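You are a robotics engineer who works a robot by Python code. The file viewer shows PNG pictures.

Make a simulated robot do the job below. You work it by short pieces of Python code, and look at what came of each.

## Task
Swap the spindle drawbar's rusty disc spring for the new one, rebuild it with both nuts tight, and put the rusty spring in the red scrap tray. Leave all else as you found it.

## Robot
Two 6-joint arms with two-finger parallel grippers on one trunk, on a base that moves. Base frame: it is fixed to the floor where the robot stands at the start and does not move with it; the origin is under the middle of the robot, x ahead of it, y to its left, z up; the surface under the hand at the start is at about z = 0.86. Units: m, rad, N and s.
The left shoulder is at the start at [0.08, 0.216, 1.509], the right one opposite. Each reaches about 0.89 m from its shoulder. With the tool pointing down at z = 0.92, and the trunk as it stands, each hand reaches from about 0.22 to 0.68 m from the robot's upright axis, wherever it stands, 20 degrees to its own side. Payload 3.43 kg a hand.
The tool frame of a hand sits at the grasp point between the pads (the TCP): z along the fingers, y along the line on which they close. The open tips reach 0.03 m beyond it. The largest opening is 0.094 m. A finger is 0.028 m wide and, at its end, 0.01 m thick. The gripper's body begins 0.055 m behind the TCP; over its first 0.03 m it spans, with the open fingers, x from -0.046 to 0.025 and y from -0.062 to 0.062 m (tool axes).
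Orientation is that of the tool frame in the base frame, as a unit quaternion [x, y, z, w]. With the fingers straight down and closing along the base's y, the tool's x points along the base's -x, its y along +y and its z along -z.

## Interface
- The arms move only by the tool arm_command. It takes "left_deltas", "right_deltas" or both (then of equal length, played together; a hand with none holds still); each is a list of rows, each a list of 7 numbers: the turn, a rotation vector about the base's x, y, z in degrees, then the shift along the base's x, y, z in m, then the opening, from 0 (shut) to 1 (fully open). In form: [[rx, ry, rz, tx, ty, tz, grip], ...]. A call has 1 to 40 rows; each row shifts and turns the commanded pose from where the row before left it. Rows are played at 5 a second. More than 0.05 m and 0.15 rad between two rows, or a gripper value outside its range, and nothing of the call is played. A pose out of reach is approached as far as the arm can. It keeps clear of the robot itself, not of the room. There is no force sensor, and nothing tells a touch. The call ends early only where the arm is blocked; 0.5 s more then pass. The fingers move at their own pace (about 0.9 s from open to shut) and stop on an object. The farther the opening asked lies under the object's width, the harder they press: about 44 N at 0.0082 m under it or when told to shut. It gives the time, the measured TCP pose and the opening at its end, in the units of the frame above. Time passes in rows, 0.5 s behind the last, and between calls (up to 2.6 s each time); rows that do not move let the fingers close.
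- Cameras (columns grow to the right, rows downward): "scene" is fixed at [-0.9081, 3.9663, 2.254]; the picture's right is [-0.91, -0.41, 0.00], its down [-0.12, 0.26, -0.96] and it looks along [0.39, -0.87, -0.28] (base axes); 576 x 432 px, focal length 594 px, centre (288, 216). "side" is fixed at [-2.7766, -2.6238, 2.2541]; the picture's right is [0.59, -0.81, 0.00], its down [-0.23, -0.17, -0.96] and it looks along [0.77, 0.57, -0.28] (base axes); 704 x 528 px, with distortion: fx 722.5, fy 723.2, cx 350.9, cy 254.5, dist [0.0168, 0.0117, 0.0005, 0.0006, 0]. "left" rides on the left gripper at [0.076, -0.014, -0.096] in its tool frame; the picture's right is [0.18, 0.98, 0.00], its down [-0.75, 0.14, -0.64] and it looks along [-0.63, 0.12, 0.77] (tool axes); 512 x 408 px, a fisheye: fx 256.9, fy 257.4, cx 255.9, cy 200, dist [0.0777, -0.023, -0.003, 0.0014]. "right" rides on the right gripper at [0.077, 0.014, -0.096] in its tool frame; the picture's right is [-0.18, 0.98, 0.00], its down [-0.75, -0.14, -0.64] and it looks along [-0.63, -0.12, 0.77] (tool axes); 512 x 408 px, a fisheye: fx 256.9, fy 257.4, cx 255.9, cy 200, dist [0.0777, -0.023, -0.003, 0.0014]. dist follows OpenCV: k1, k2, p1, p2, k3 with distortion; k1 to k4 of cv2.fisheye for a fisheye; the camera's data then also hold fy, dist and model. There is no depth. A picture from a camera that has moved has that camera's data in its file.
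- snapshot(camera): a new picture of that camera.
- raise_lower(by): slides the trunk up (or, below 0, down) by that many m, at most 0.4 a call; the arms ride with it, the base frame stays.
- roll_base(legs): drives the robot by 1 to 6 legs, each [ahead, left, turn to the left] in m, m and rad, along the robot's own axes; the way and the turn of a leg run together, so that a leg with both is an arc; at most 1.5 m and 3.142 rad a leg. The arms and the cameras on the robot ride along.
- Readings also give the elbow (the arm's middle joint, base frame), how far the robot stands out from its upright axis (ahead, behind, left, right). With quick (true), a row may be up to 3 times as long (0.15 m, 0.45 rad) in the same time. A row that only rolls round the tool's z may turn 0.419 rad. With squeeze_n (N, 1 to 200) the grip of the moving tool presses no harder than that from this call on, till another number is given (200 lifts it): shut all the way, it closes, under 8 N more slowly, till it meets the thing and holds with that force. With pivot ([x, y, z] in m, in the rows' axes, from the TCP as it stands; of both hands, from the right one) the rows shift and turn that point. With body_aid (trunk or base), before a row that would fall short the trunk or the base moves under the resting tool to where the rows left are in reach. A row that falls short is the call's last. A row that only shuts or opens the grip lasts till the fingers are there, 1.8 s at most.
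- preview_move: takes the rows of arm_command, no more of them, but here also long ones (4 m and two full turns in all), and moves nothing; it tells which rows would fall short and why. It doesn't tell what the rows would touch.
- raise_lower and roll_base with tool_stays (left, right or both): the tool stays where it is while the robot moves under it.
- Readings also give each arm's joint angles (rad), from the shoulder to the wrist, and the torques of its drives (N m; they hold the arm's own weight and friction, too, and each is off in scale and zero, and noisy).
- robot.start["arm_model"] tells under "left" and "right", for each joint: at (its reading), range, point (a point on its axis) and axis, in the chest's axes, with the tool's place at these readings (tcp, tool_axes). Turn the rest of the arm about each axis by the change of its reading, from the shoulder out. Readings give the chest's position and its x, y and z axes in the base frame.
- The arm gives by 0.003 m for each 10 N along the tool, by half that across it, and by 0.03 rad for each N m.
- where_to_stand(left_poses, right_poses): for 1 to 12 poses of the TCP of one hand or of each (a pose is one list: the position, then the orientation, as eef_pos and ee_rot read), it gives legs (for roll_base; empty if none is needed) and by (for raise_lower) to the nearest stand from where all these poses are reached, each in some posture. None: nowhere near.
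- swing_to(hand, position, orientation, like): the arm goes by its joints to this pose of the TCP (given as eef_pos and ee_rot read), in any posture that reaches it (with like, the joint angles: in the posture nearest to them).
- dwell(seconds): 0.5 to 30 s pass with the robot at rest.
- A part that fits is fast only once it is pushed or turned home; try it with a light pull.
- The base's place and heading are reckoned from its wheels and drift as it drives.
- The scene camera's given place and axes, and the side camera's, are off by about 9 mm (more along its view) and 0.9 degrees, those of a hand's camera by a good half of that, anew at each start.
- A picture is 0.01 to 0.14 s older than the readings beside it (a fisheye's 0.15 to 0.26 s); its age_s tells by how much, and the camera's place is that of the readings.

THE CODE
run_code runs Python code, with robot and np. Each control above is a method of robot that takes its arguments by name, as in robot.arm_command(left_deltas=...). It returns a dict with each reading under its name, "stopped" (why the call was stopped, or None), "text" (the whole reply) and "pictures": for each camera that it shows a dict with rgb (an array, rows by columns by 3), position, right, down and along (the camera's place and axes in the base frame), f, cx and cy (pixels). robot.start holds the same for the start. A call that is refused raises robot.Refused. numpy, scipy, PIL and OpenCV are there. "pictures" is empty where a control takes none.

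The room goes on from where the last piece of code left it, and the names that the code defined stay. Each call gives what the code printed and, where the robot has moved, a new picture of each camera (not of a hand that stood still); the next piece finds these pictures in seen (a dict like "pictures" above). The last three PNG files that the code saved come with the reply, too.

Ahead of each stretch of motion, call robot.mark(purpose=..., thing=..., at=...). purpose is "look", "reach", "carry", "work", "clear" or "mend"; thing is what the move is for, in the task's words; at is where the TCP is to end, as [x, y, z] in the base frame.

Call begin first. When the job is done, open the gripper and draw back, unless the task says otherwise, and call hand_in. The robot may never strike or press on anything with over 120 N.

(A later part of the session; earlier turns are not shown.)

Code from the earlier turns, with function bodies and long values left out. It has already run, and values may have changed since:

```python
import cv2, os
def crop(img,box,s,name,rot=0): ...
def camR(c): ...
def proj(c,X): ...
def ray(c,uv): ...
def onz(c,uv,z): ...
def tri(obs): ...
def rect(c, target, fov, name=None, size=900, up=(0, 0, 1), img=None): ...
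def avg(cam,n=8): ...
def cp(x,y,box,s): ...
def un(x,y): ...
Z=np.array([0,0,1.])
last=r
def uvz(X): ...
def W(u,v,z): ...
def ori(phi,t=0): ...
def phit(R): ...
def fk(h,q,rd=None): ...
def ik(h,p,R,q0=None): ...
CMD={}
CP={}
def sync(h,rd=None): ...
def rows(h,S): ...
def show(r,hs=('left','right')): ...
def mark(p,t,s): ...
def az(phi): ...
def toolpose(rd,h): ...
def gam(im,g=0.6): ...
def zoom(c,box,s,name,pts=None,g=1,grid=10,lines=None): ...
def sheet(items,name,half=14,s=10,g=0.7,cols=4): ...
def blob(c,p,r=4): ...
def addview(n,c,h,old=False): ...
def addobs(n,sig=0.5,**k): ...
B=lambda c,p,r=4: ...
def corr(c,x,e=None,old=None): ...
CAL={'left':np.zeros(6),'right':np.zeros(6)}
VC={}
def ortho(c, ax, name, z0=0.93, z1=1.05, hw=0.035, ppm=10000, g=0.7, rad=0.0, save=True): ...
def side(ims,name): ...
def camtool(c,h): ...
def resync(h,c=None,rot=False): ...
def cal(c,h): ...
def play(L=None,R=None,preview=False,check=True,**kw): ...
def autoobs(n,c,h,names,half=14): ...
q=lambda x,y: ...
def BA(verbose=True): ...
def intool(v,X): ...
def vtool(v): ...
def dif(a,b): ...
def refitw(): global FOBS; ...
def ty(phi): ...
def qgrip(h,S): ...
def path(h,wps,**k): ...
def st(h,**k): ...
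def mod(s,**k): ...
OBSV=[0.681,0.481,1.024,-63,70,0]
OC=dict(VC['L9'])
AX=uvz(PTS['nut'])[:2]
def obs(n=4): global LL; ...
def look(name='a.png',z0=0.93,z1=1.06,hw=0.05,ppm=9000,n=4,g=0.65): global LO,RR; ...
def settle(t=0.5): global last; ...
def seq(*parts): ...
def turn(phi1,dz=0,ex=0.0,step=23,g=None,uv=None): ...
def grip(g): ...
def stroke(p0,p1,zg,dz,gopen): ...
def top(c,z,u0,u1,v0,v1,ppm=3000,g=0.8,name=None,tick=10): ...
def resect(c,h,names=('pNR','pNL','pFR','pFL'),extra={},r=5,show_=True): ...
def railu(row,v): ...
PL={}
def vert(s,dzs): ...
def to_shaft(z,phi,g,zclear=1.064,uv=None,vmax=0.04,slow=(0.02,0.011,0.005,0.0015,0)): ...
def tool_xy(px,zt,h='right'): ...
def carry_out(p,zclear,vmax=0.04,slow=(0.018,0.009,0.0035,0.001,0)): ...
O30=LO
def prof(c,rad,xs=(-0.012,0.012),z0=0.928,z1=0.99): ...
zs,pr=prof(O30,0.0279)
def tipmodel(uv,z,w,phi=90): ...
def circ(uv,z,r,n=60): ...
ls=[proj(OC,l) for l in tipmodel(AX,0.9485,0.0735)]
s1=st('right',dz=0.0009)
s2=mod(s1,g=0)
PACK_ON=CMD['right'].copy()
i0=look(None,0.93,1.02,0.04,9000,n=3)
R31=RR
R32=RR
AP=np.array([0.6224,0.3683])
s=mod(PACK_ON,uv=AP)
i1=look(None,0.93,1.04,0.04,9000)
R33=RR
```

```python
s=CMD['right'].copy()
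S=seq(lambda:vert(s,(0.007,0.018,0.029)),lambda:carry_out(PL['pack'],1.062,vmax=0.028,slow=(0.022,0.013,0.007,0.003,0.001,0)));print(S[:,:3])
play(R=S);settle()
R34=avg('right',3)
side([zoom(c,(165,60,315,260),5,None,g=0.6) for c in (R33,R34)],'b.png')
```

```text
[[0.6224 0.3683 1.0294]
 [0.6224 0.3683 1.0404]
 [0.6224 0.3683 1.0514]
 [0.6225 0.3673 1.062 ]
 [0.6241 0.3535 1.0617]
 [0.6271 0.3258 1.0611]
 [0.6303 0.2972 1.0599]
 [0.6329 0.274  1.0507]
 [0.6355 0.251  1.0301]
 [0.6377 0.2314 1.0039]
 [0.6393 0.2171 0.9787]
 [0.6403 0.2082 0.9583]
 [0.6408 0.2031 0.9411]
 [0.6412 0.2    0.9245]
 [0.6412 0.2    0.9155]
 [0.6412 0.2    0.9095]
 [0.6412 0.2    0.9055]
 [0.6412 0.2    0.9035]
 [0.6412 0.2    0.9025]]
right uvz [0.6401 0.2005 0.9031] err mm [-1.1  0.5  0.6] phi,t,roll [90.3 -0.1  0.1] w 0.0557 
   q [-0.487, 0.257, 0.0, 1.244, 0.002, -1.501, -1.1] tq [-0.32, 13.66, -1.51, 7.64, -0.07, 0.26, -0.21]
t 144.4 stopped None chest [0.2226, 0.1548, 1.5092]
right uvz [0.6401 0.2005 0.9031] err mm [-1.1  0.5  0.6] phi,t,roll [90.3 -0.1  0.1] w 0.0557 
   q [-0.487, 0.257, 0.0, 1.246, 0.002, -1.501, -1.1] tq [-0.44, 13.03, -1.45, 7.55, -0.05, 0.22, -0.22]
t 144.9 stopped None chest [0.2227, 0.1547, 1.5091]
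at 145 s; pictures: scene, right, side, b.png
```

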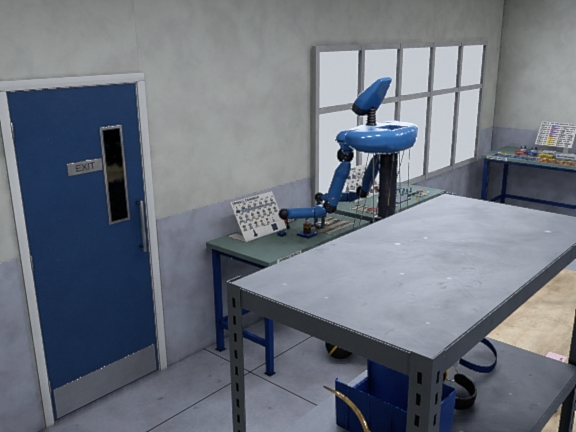

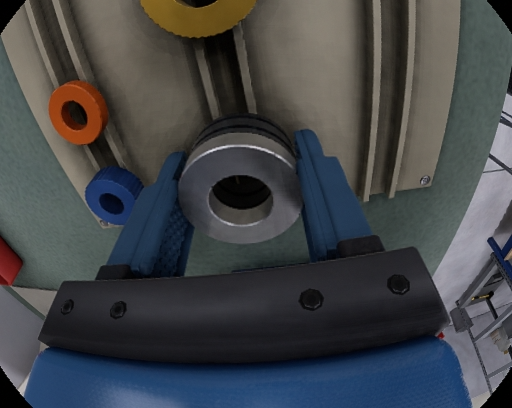

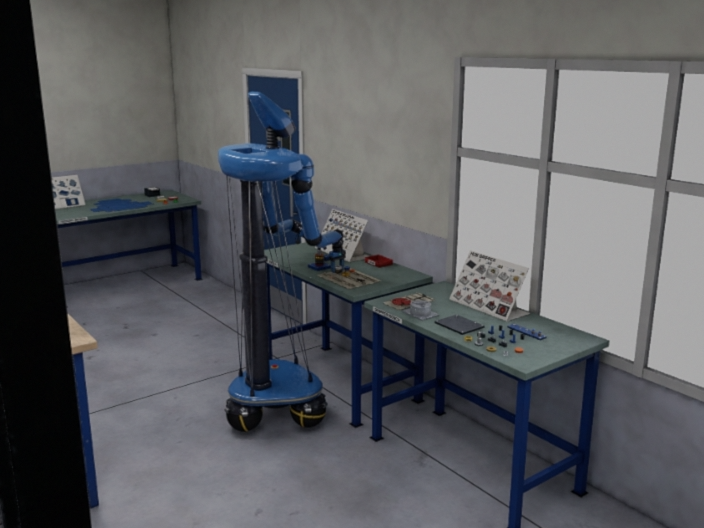

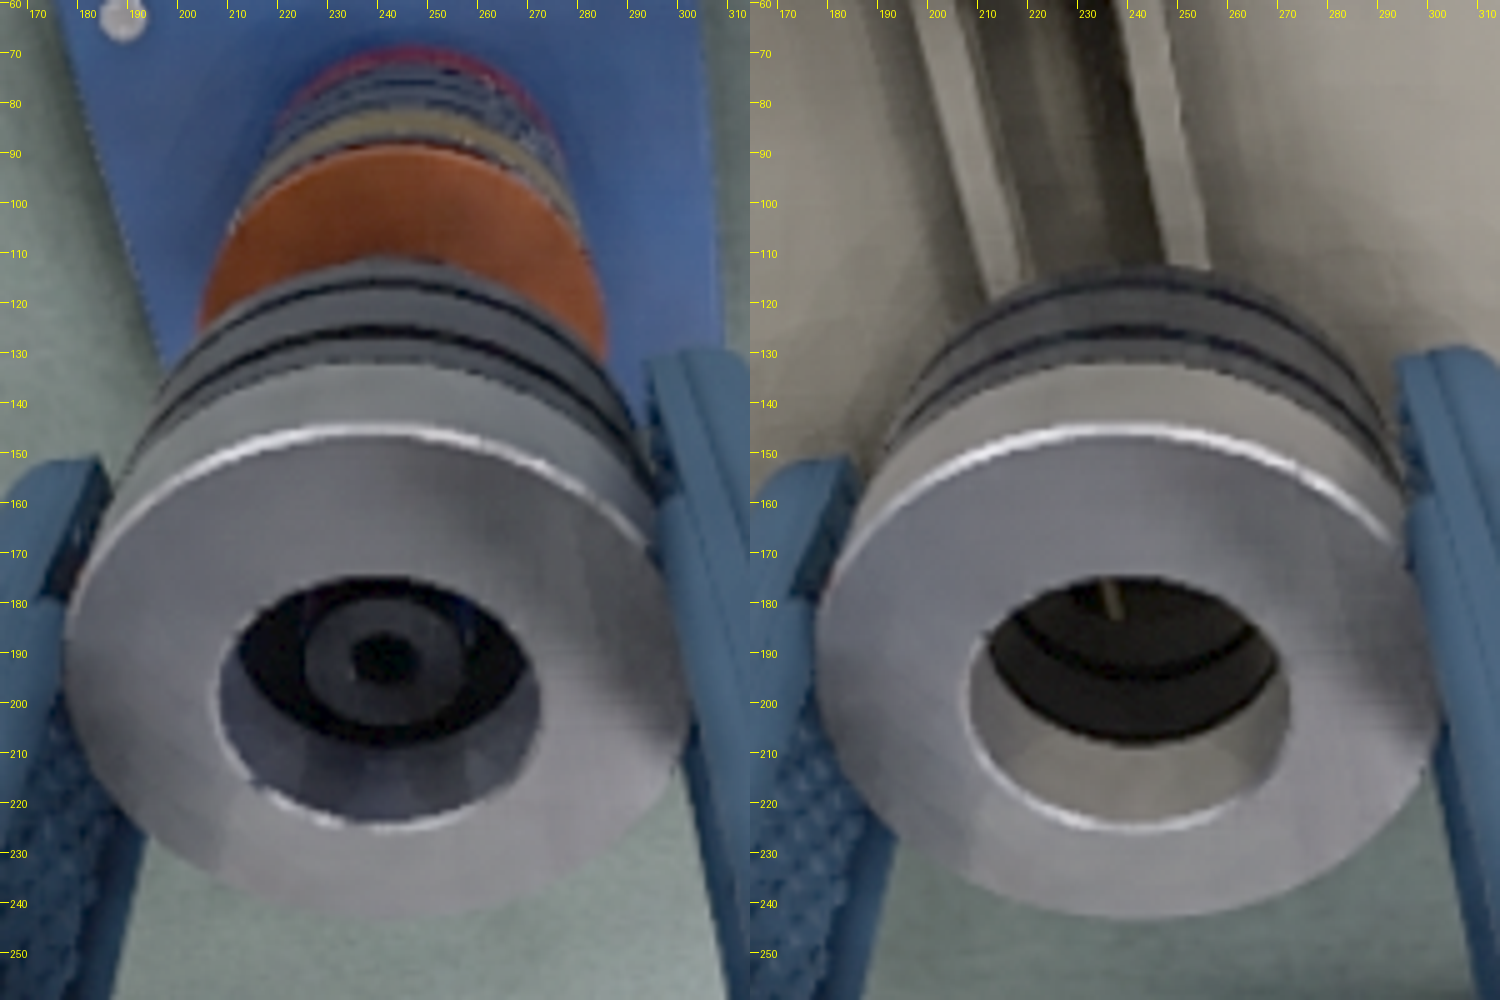

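```python
mark('clear','grey ring and the springs above the rusty one',CMD['right']);play(R=[grip(0.73)]);settle();R35=avg('right',3)
side([zoom(c,(165,60,315,260),5,None,g=0.6) for c in (R34,R35)],'b.png')
s=CMD['right'].copy()
S=seq(lambda:vert(s,(0.008,0.024)),lambda:to_shaft(0.9730,90,0.73,zclear=1.056,uv=AP,slow=(0.04,0.022,0.01,0.003,0)));print(S[:,:3])
mark('reach','rusty disc spring',S[-1])
play(R=S);settle()
look('a.png',0.925,1.0,0.05,12000,n=5);R36=RR;O36=LO
zoom(O36,(55,20,185,70),11,'c.png',g=0.6,lines=[proj(OC,l) for l in tipmodel(AX,0.943,0.0688)],grid=5)
```

```text
right uvz [0.6419 0.1997 0.9013] err mm [ 0.7 -0.3 -1.2] phi,t,roll [90.3 -0.1  0.1] w 0.0686 
   q [-0.487, 0.257, 0.0, 1.239, 0.002, -1.496, -1.1] tq [-0.3, 12.93, -1.53, 7.76, -0.07, 0.02, -0.2]
t 145.5 stopped None chest [0.2238, 0.1569, 1.5093]
right uvz [0.6416 0.1996 0.9017] err mm [ 0.4 -0.4 -0.8] phi,t,roll [90.3 -0.1  0.1] w 0.0686 
   q [-0.487, 0.257, 0.0, 1.239, 0.002, -1.496, -1.1] tq [-0.29, 12.37, -1.4, 7.51, -0.03, 0.03, -0.21]
t 146.0 stopped None chest [0.2233, 0.1569, 1.5093]
[[0.6412 0.2    0.9105]
 [0.6412 0.2    0.9265]
 [0.6412 0.2    0.949 ]
 [0.6409 0.2029 0.9726]
 [0.639  0.2196 1.0021]
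 [0.6356 0.2504 1.0315]
 [0.6317 0.285  1.0483]
 [0.6271 0.326  1.0538]
 [0.6239 0.355  1.056 ]
 [0.6228 0.3647 1.0417]
 [0.6224 0.3683 1.013 ]
 [0.6224 0.3683 0.995 ]
 [0.6224 0.3683 0.983 ]
 [0.6224 0.3683 0.976 ]
 [0.6224 0.3683 0.973 ]]
right uvz [0.6215 0.3674 0.9727] err mm [-0.9 -0.9 -0.3] phi,t,roll [90.3 -0.1  0.1] w 0.0686 
   q [-0.792, 0.504, 0.0, 1.082, 0.002, -1.585, -0.792] tq [-0.66, 16.68, -1.53, 8.03, -0.05, 0.0, -0.15]
t 149.4 stopped None chest [0.2235, 0.157, 1.5093]
right uvz [0.6217 0.3675 0.9722] err mm [-0.7 -0.8 -0.8] phi,t,roll [90.3 -0.1  0.1] w 0.0686 
   q [-0.792, 0.506, 0.0, 1.079, 0.002, -1.585, -0.792] tq [-0.22, 17.0, -1.46, 7.82, -0.03, 0.01, -0.22]
t 149.9 stopped None chest [0.2236, 0.157, 1.5093]
at 150 s; pictures: scene, right, side, b.png, a.png, c.png
```

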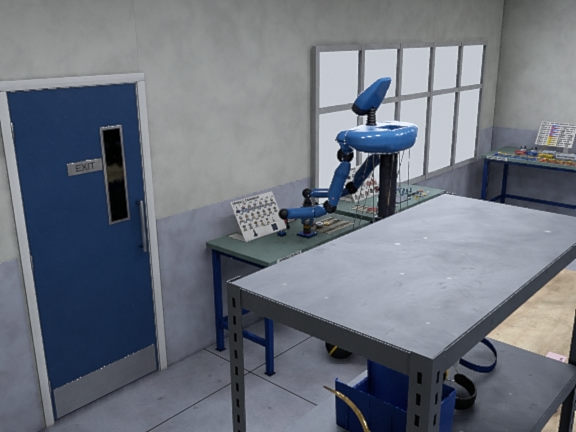

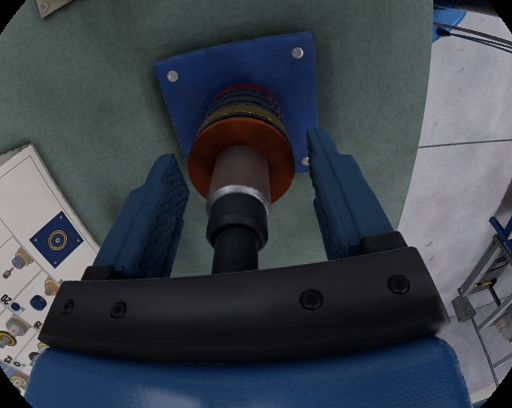

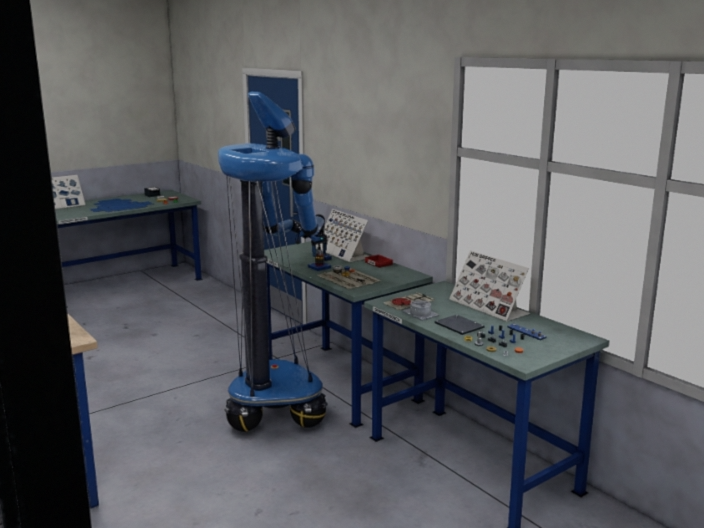

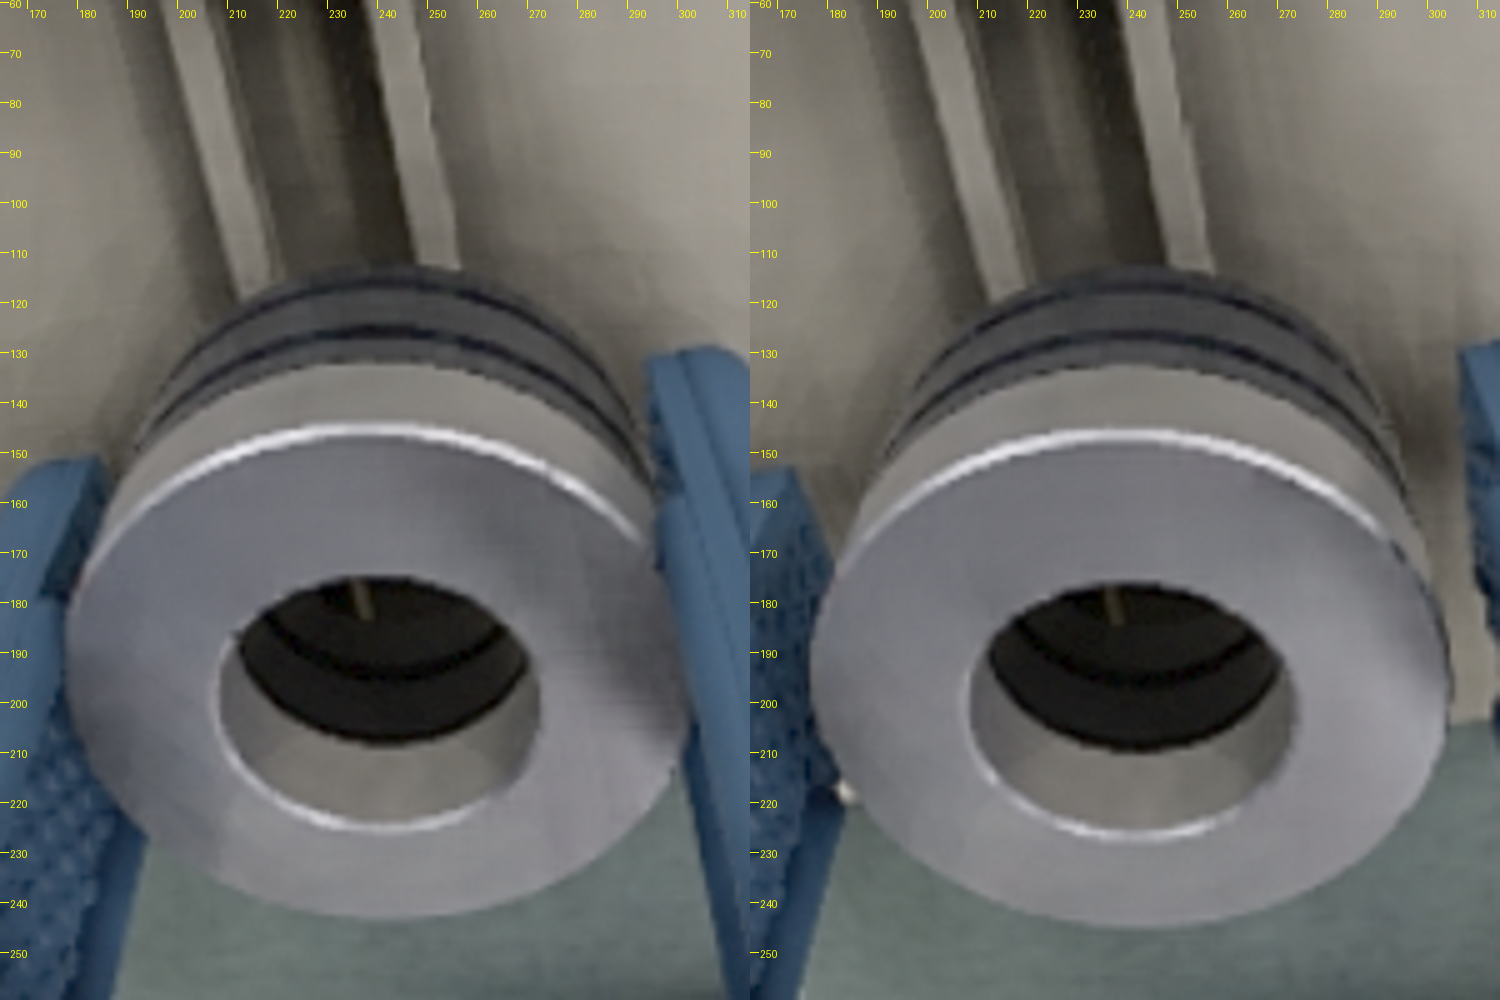

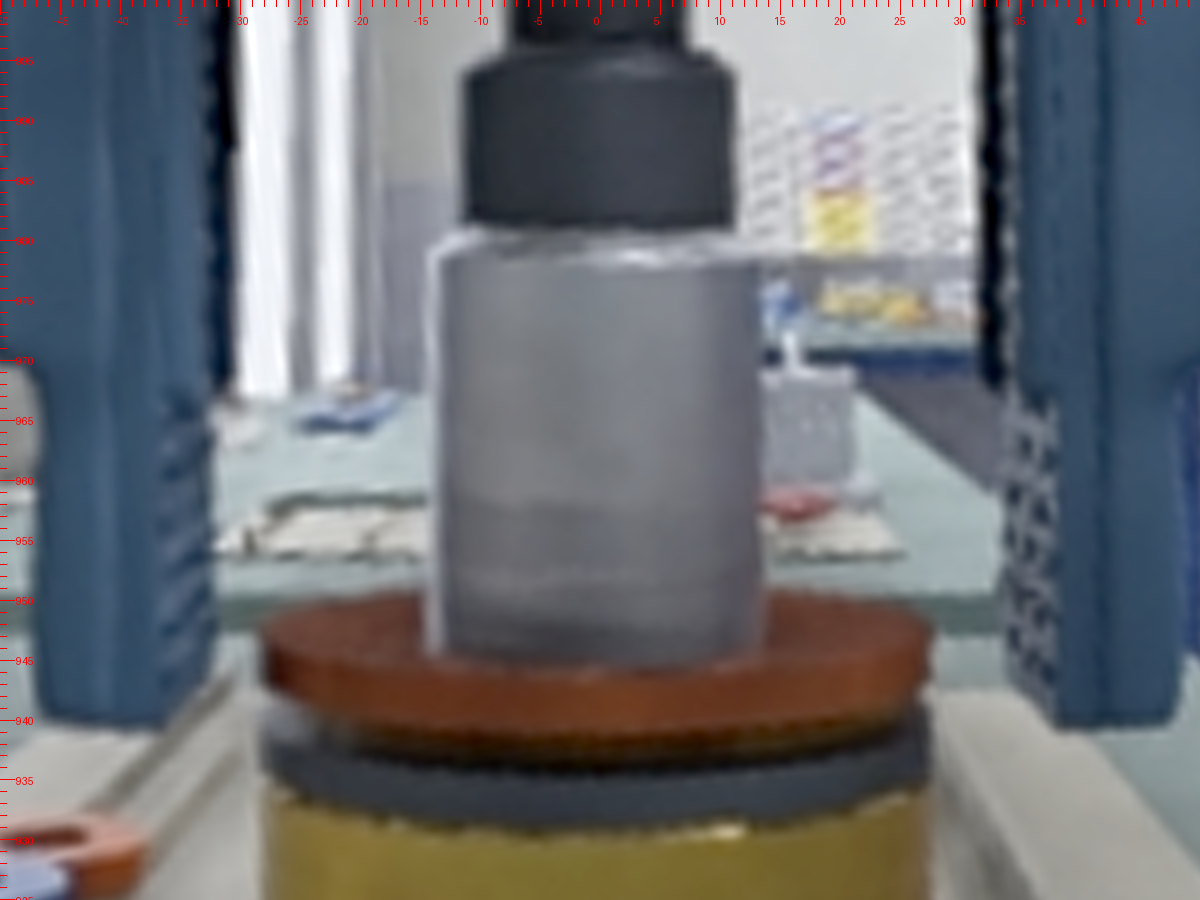

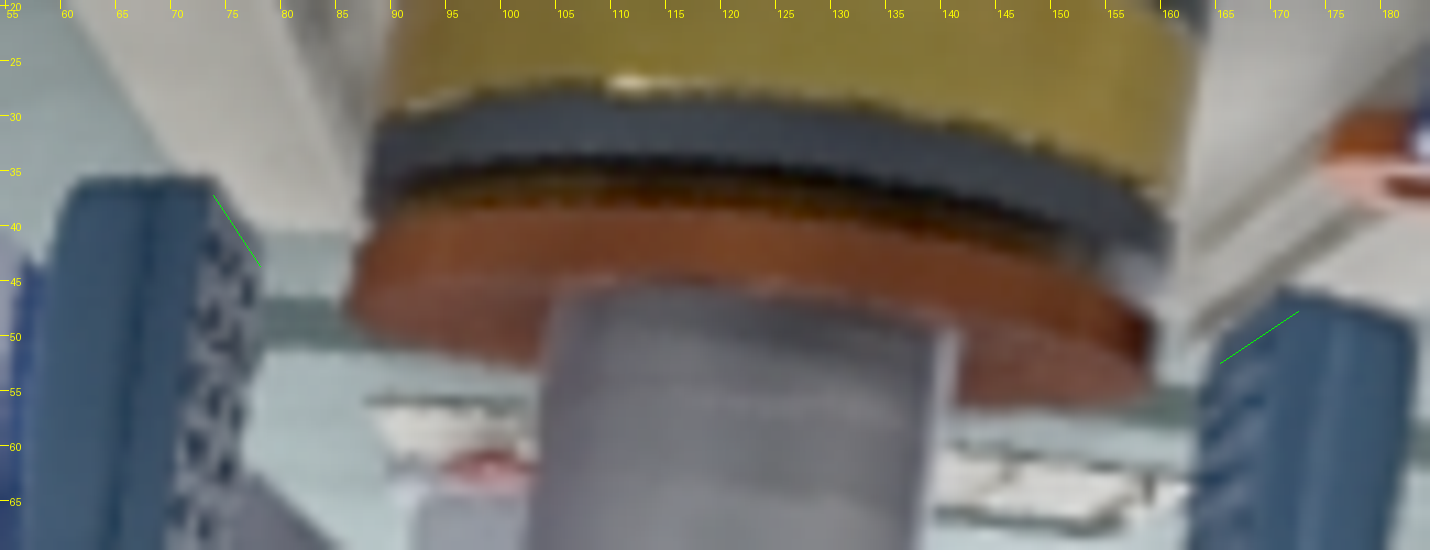

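```python
PL['pack_pick']=mod(PL['pack'],dz=0.0008)
s1=st('right',dz=0.0016,uv=[0.6227,0.3683]);s2=mod(s1,g=0)
mark('reach','rusty disc spring',s1)
play(R=[s1,s2]);RUST_ON=CMD['right'].copy()
i0=look(None,0.93,1.02,0.04,9000,n=3);R37=RR;O37=LO
mark('carry','rusty disc spring',[0.96,0.2,0.905])
play(R=vert(s2,(0.002,0.006,0.013,0.022,0.032,0.041,0.046)));settle()
i1=look(None,0.93,1.02,0.04,9000);R38=RR;O38=LO;RUST_UP=CMD['right'].copy()
side([i0,i1],'a.png')
side([zoom(c,(175,90,305,230),5,None,g=0.6) for c in (R37,R38)],'b.png')
side([top(VC[v],0.892,0.90,1.08,0.1,0.31,3000) for v in ('R1','R0')],'c.png')
```

```text
right uvz [0.6225 0.3684 0.9739] err mm [-0.2  0.1 -0.7] phi,t,roll [90.3 -0.   0.2] w 0.0547 
   q [-0.792, 0.51, 0.0, 1.08, 0.002, -1.59, -0.794] tq [-0.3, 16.66, -1.54, 7.5, -0.08, 0.15, -0.21]
t 151.1 stopped None chest [0.2233, 0.1569, 1.5093]
right uvz [0.6216 0.3679 1.02  ] err mm [-1.1 -0.4 -0.6] phi,t,roll [90.3 -0.   0.2] w 0.0547 
   q [-0.791, 0.504, 0.0, 1.232, 0.002, -1.737, -0.794] tq [-0.21, 17.37, -1.41, 7.44, -0.01, 0.06, -0.2]
t 152.9 stopped None chest [0.2233, 0.1568, 1.5093]
right uvz [0.6218 0.3682 1.0198] err mm [-0.9 -0.1 -0.8] phi,t,roll [90.3 -0.   0.2] w 0.0547 
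   q [-0.791, 0.504, 0.0, 1.23, 0.002, -1.737, -0.794] tq [-0.34, 17.2, -1.49, 7.81, -0.02, 0.05, -0.2]
t 153.4 stopped None chest [0.2235, 0.157, 1.5093]
at 153 s; pictures: scene, right, side, a.png, b.png, c.png
```

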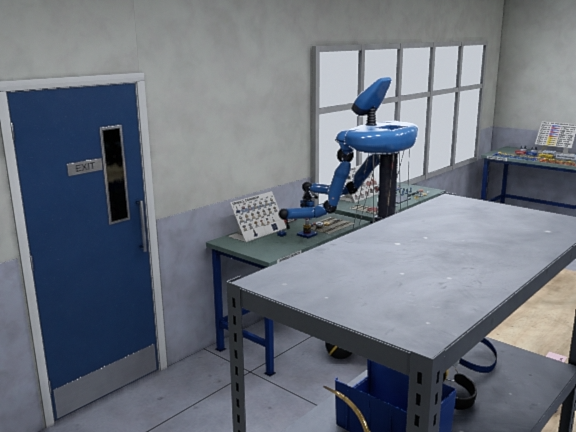

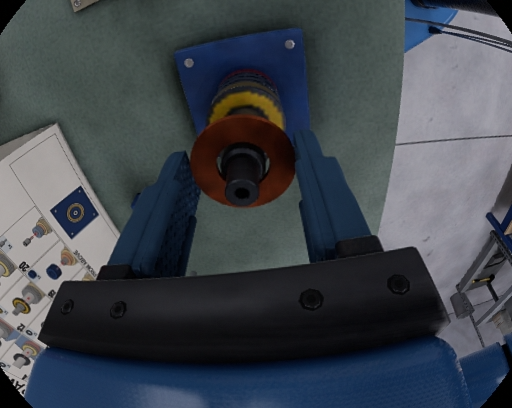

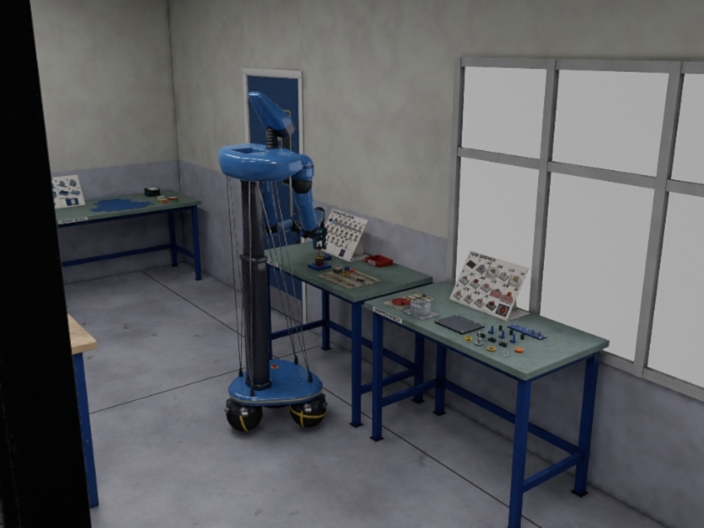

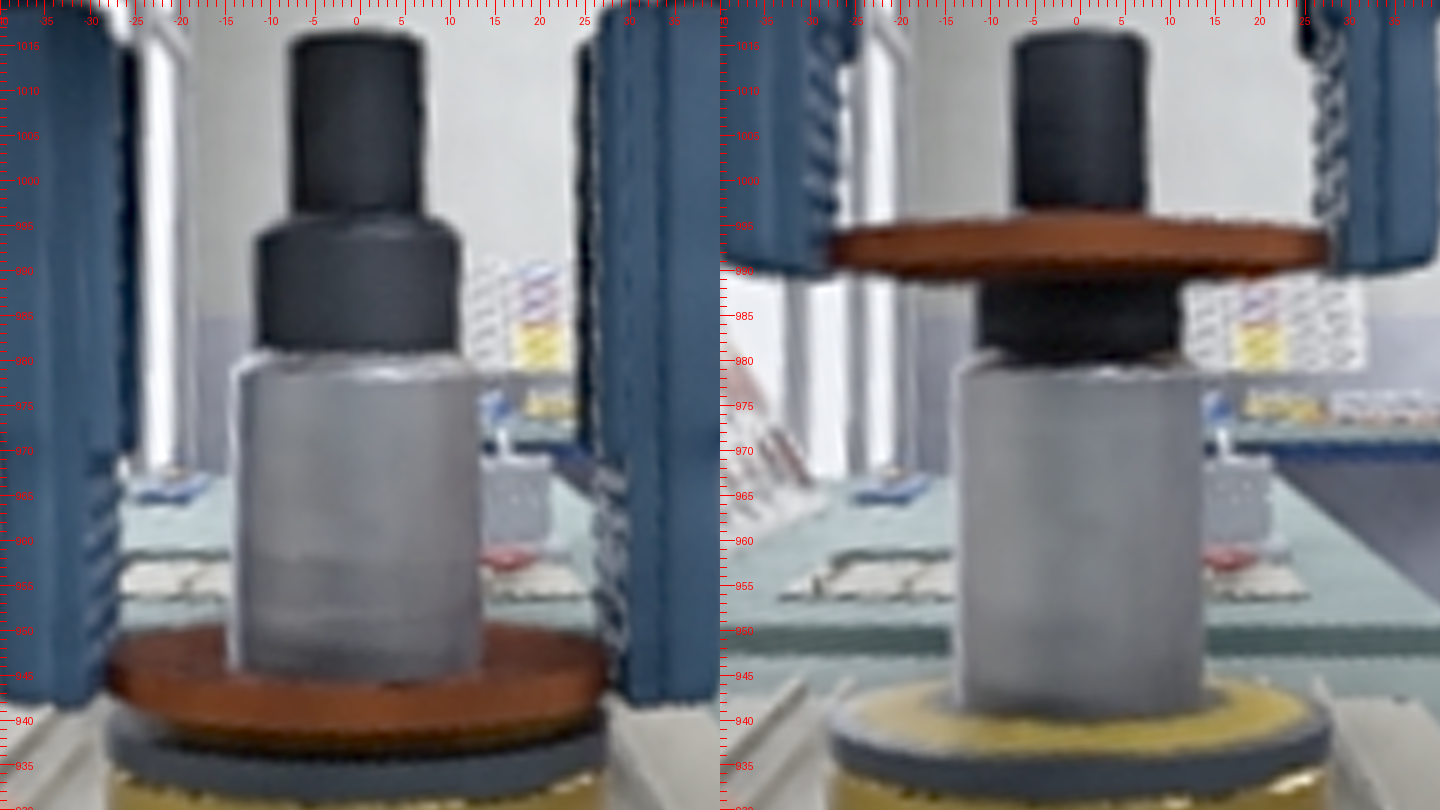

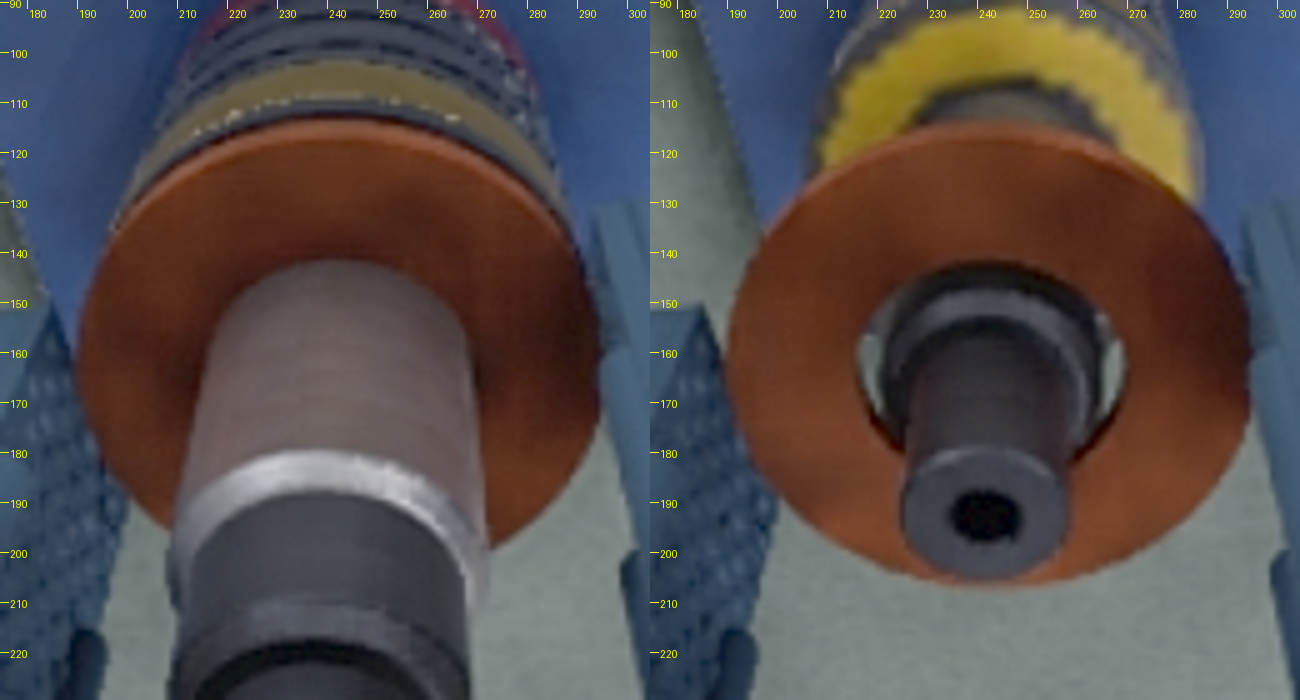

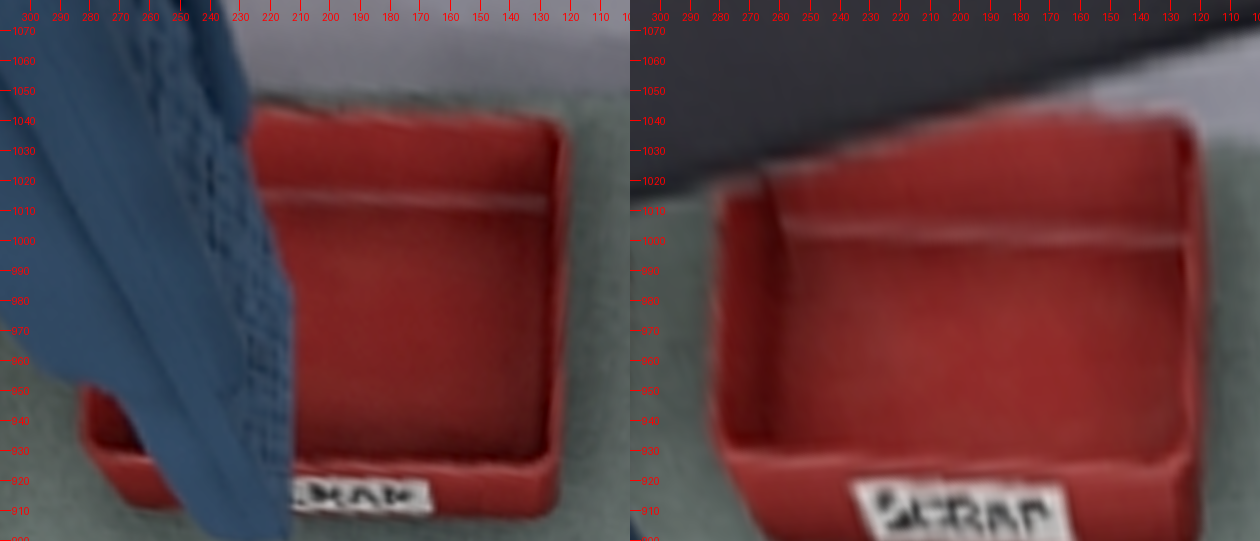

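```python
TR=[0.962,0.186,0.9095,14,35,0]
keep=last
for dzz in (0.14,0.17,0.2):
    last=dict(keep);last['chest position']=list(np.array(keep['chest position'])-[0,0,dzz])
    for s in (TR,mod(TR,dz=0.05),[0.83,0.16,0.97,14,35,0]):
        q,e=ik('right',W(*s[:3]),ori(s[3],s[4]),[-0.2,1,0,0.6,0,-1,0]);print(dzz,q,round(e,4))
    q,e=ik('left',W(*OBSV[:3]),ori(OBSV[3],OBSV[4]));print('   left',q,round(e,4))
last=keep
```

```text
0.14 [-0.2706  1.0282 -0.      0.2177 -0.0172 -0.6315  0.0285] 0.0016
0.14 [-0.2706  0.8821  0.      0.6782 -0.0126 -0.9494  0.022 ] 0.0
0.14 [-0.2893  0.4101 -0.      1.5491 -0.0215 -1.3486  0.0348] 0.0
   left [ 0.59    0.1706 -0.      1.7545  1.2747 -1.7884 -1.2685] 0.0
0.17 [-0.2706  0.9056 -0.      0.5684 -0.0134 -0.8632  0.0235] 0.0
0.17 [-0.2706  0.8699 -0.      0.7961 -0.0117 -1.0551  0.0205] 0.0
0.17 [-0.2893  0.4361 -0.      1.6061 -0.0211 -1.4316  0.033 ] 0.0
   left [ 0.59    0.1936  0.      1.8216  1.295  -1.8138 -1.1797] 0.0
0.2 [-0.2706  0.8758 -0.      0.722  -0.0122 -0.987   0.0215] 0.0
0.2 [-0.2706  0.8734 -0.      0.8832 -0.0112 -1.1458  0.0194] 0.0
0.2 [-0.2893  0.4683 -0.      1.6548 -0.021  -1.5124  0.0313] 0.0
   left [ 0.5899  0.2237  0.      1.8811  1.3175 -1.8373 -1.0904] 0.0
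at 153 s; pictures: none, as the robot has not moved
```

```python
s=CMD['right'].copy()
P1=[0.84,0.17,1.135,14,35,0]
S=seq(lambda:vert(s,(0.008,0.02)),lambda:path('right',[mod(s,z=1.062),[0.68,0.30,1.09,62,8,0],P1],vmax=0.04))
mark('carry','rusty disc spring',TR)
play(R=S)
def trunk(by):
    global last
    last=robot.raise_lower(by=by,tool_stays='left')
    CMD['right'][2]+=by;CP['right']=(CP['right'][0]+by*Z,CP['right'][1]);show(last);print(last['trunk travel left (down, up)'])
trunk(-0.17)
R39=avg('right',2);crop(R39['rgb'],(0,0,512,408),2,'a.png',180)
```

```text
right uvz [0.8382 0.1699 1.1328] err mm [-1.8 -0.1 -2.2] phi,t,roll [14.1 35.2 -0.1] w 0.0547 
   q [-0.304, 0.461, 0.0, 1.545, -0.028, -1.395, 0.042] tq [-0.86, 16.45, -1.53, 8.73, -0.16, 0.74, -0.24]
t 157.4 stopped None chest [0.2238, 0.1566, 1.5093]
left uvz [0.6826 0.4834 1.0257] err mm [1.6 2.4 1.7] phi,t,roll [-63.1  70.2  -0.1] w 0.0142 
   q [0.593, 0.201, 0.0, 1.82, 1.302, -1.819, -1.175] tq [-0.71, 12.17, 0.62, 5.05, 1.13, 0.38, -0.11]
right uvz [0.8383 0.1689 0.963 ] err mm [-1.7 -1.1 -2. ] phi,t,roll [14.3 35.2 -0.1] w 0.0547 
   q [-0.304, 0.461, 0.0, 1.55, -0.026, -1.398, 0.04] tq [-0.44, 16.44, -1.53, 8.1, -0.05, 0.83, -0.18]
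t 160.6 stopped None chest [0.2226, 0.1564, 1.3387]
[-0.67, 0.17]
at 161 s; pictures: scene, right, side, a.png
```

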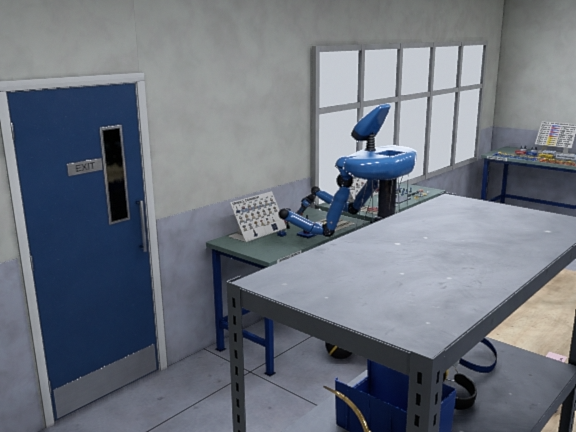

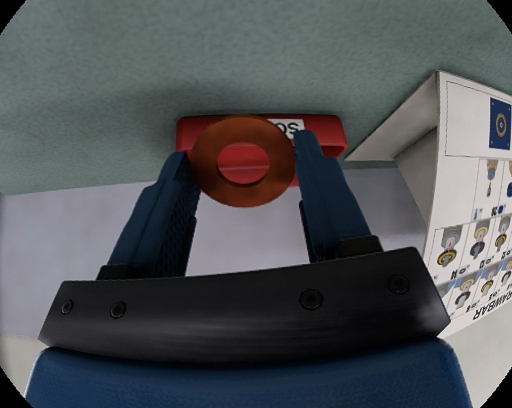

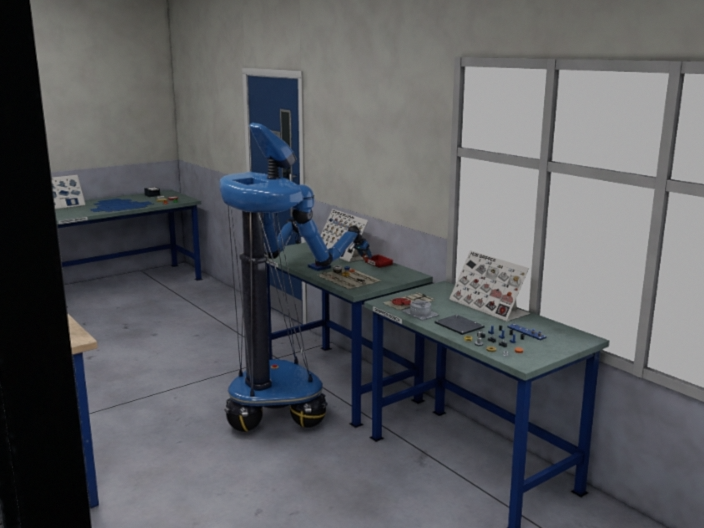

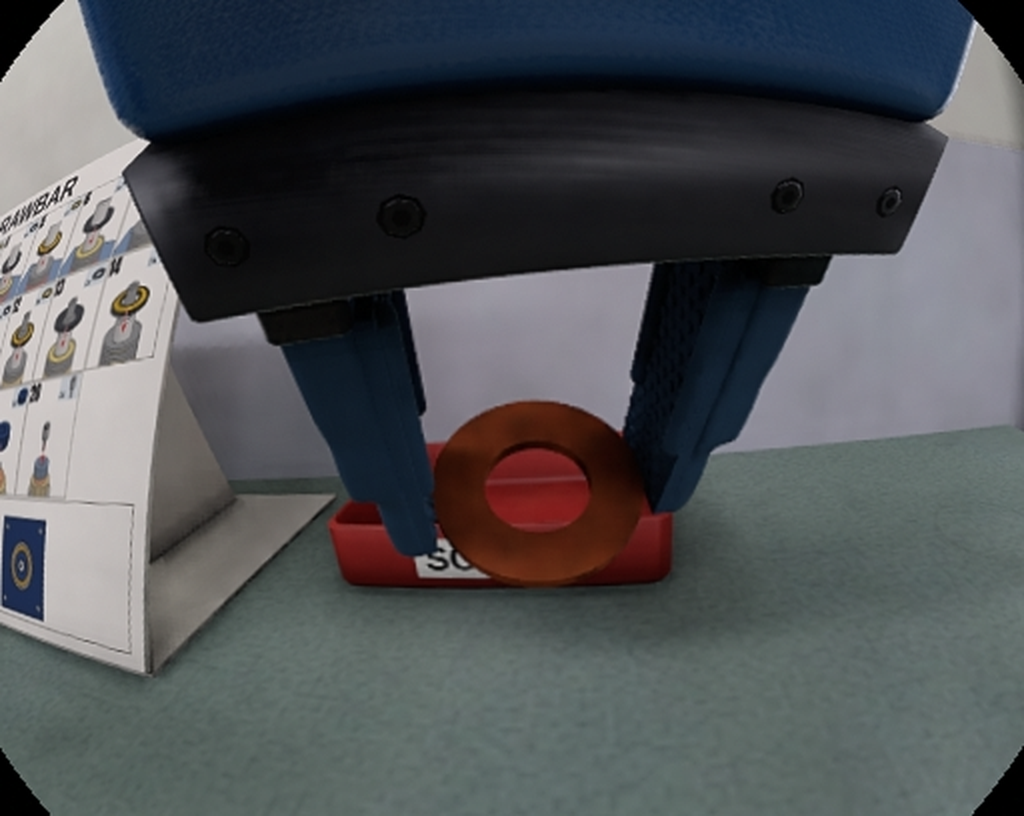

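```python
TR=np.array([0.962,0.190,0.9105,14,35,0])
S=np.vstack([path('right',[[0.935,0.185,0.96,14,35,0],[0.959,0.19,0.945,14,35,0],mod(TR,dz=0.012)],vmax=0.028),vert(TR,(0.004,0))])
mark('carry','rusty disc spring',TR)
play(R=S);R40=avg('right',2)
mark('clear','rusty disc spring',mod(TR,dz=0.17))
play(R=[grip(0.76)]);settle();R41=avg('right',2)
side([zoom(c,(130,50,370,260),3,None,g=0.7) for c in (R40,R41)],'b.png')
```

```text
right uvz [0.9616 0.1915 0.9096] err mm [-0.4  1.5 -0.9] phi,t,roll [14.3 35.2 -0.1] w 0.0547 
   q [-0.279, 0.906, 0.0, 0.571, -0.016, -0.864, 0.024] tq [-0.58, 22.56, -1.61, 8.79, -0.13, 0.67, -0.18]
t 162.6 stopped None chest [0.2226, 0.1565, 1.3387]
right uvz [0.9609 0.1905 0.91  ] err mm [-1.1  0.5 -0.5] phi,t,roll [14.3 35.2 -0.1] w 0.0719 
   q [-0.278, 0.904, 0.0, 0.576, -0.016, -0.867, 0.024] tq [-0.37, 21.89, -1.53, 8.13, -0.05, 0.67, -0.18]
t 163.4 stopped None chest [0.2225, 0.1565, 1.3387]
right uvz [0.9608 0.1905 0.9098] err mm [-1.2  0.5 -0.7] phi,t,roll [14.4 35.2 -0. ] w 0.0719 
   q [-0.278, 0.902, 0.0, 0.576, -0.016, -0.867, 0.024] tq [-0.3, 22.28, -1.36, 8.2, -0.04, 0.68, -0.19]
t 163.9 stopped None chest [0.2225, 0.1565, 1.3387]
at 164 s; pictures: scene, right, side, b.png
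```

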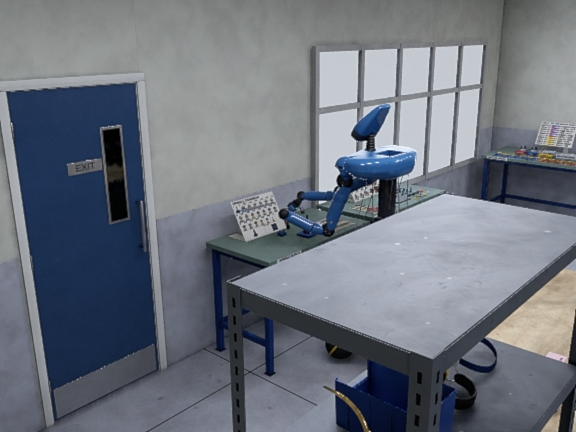

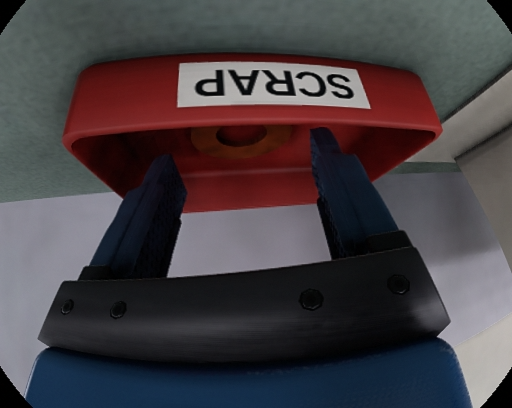

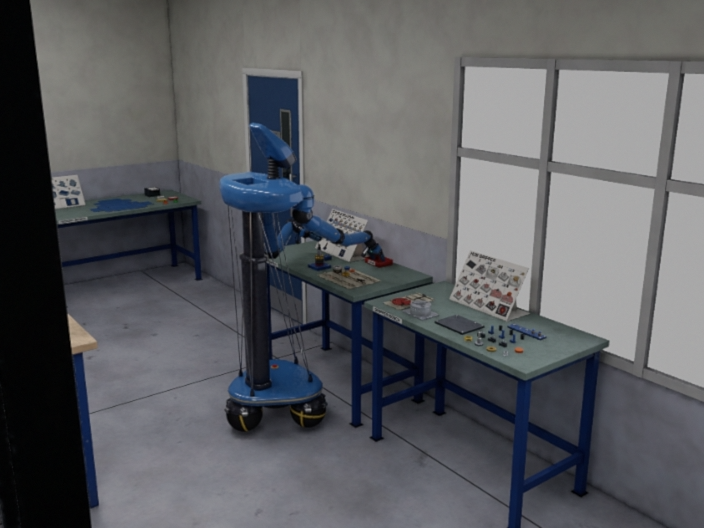

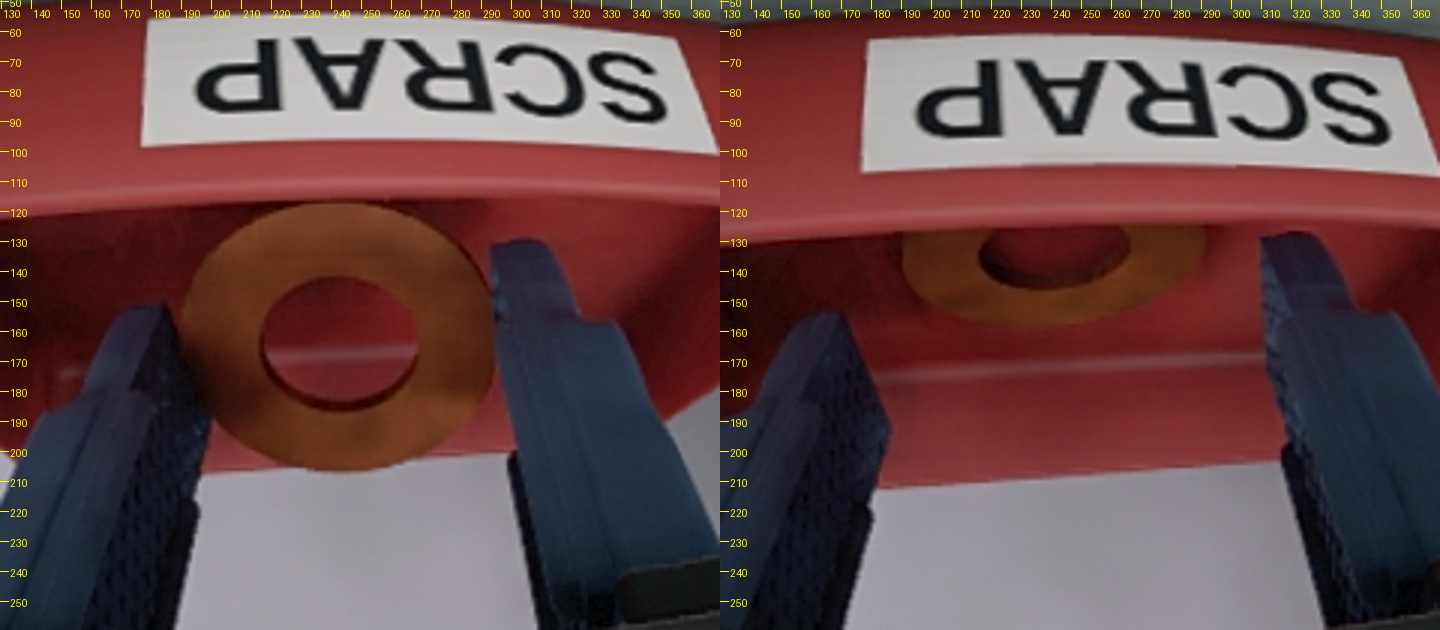

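```python
trunk(0.17)
R42=avg('right',2)
NS=np.array([0.652,-0.030,0.873]);nrm=np.array([np.sin(np.radians(17)),0,np.cos(np.radians(17))])
pre=[*(NS+nrm*(0.026+0.05)),0,-17,0.76]
S=path('right',[[0.80,0.07,1.03,7,8,0.76],pre],vmax=0.045)
mark('reach','new disc spring',pre)
play(R=S);settle()
R43=avg('right',5)
zoom(R43,(150,30,350,200),6,'a.png',g=0.7)
crop(R42['rgb'],(0,0,512,408),2,'b.png',180)
```

```text
left uvz [0.682  0.4823 1.0243] err mm [1.  1.3 0.3] phi,t,roll [-63.   70.1   0. ] w 0.0142 
   q [0.593, 0.169, 0.0, 1.319, 1.215, -1.648, -1.688] tq [-0.55, 12.19, 0.54, 6.01, 1.21, -0.19, 0.06]
right uvz [0.9604 0.1911 1.0797] err mm [-1.6  1.1 -0.8] phi,t,roll [14.4 35.2 -0. ] w 0.0719 
   q [-0.278, 0.902, 0.0, 0.578, -0.016, -0.867, 0.024] tq [-0.32, 21.98, -1.4, 8.6, -0.05, 0.6, -0.21]
t 167.0 stopped None chest [0.2225, 0.1567, 1.5078]
[-0.84, 0.0]
right uvz [ 0.6725 -0.028   0.9442] err mm [-1.7  2.  -1.5] phi,t,roll [  0.2 -17.    0. ] w 0.0719 
   q [0.042, 0.377, 0.0, 1.173, -0.014, -1.845, -0.054] tq [-0.86, 13.77, -1.57, 6.88, -0.15, -0.39, -0.15]
t 169.8 stopped None chest [0.2231, 0.1556, 1.5081]
right uvz [ 0.6727 -0.028   0.9442] err mm [-1.6  2.  -1.5] phi,t,roll [  0.2 -17.    0. ] w 0.0719 
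   q [0.04, 0.377, 0.0, 1.173, -0.014, -1.845, -0.052] tq [-0.44, 14.15, -1.49, 7.52, -0.04, -0.27, -0.19]
t 170.3 stopped None chest [0.2234, 0.1554, 1.5081]
at 170 s; pictures: scene, right, side, a.png, b.png
```

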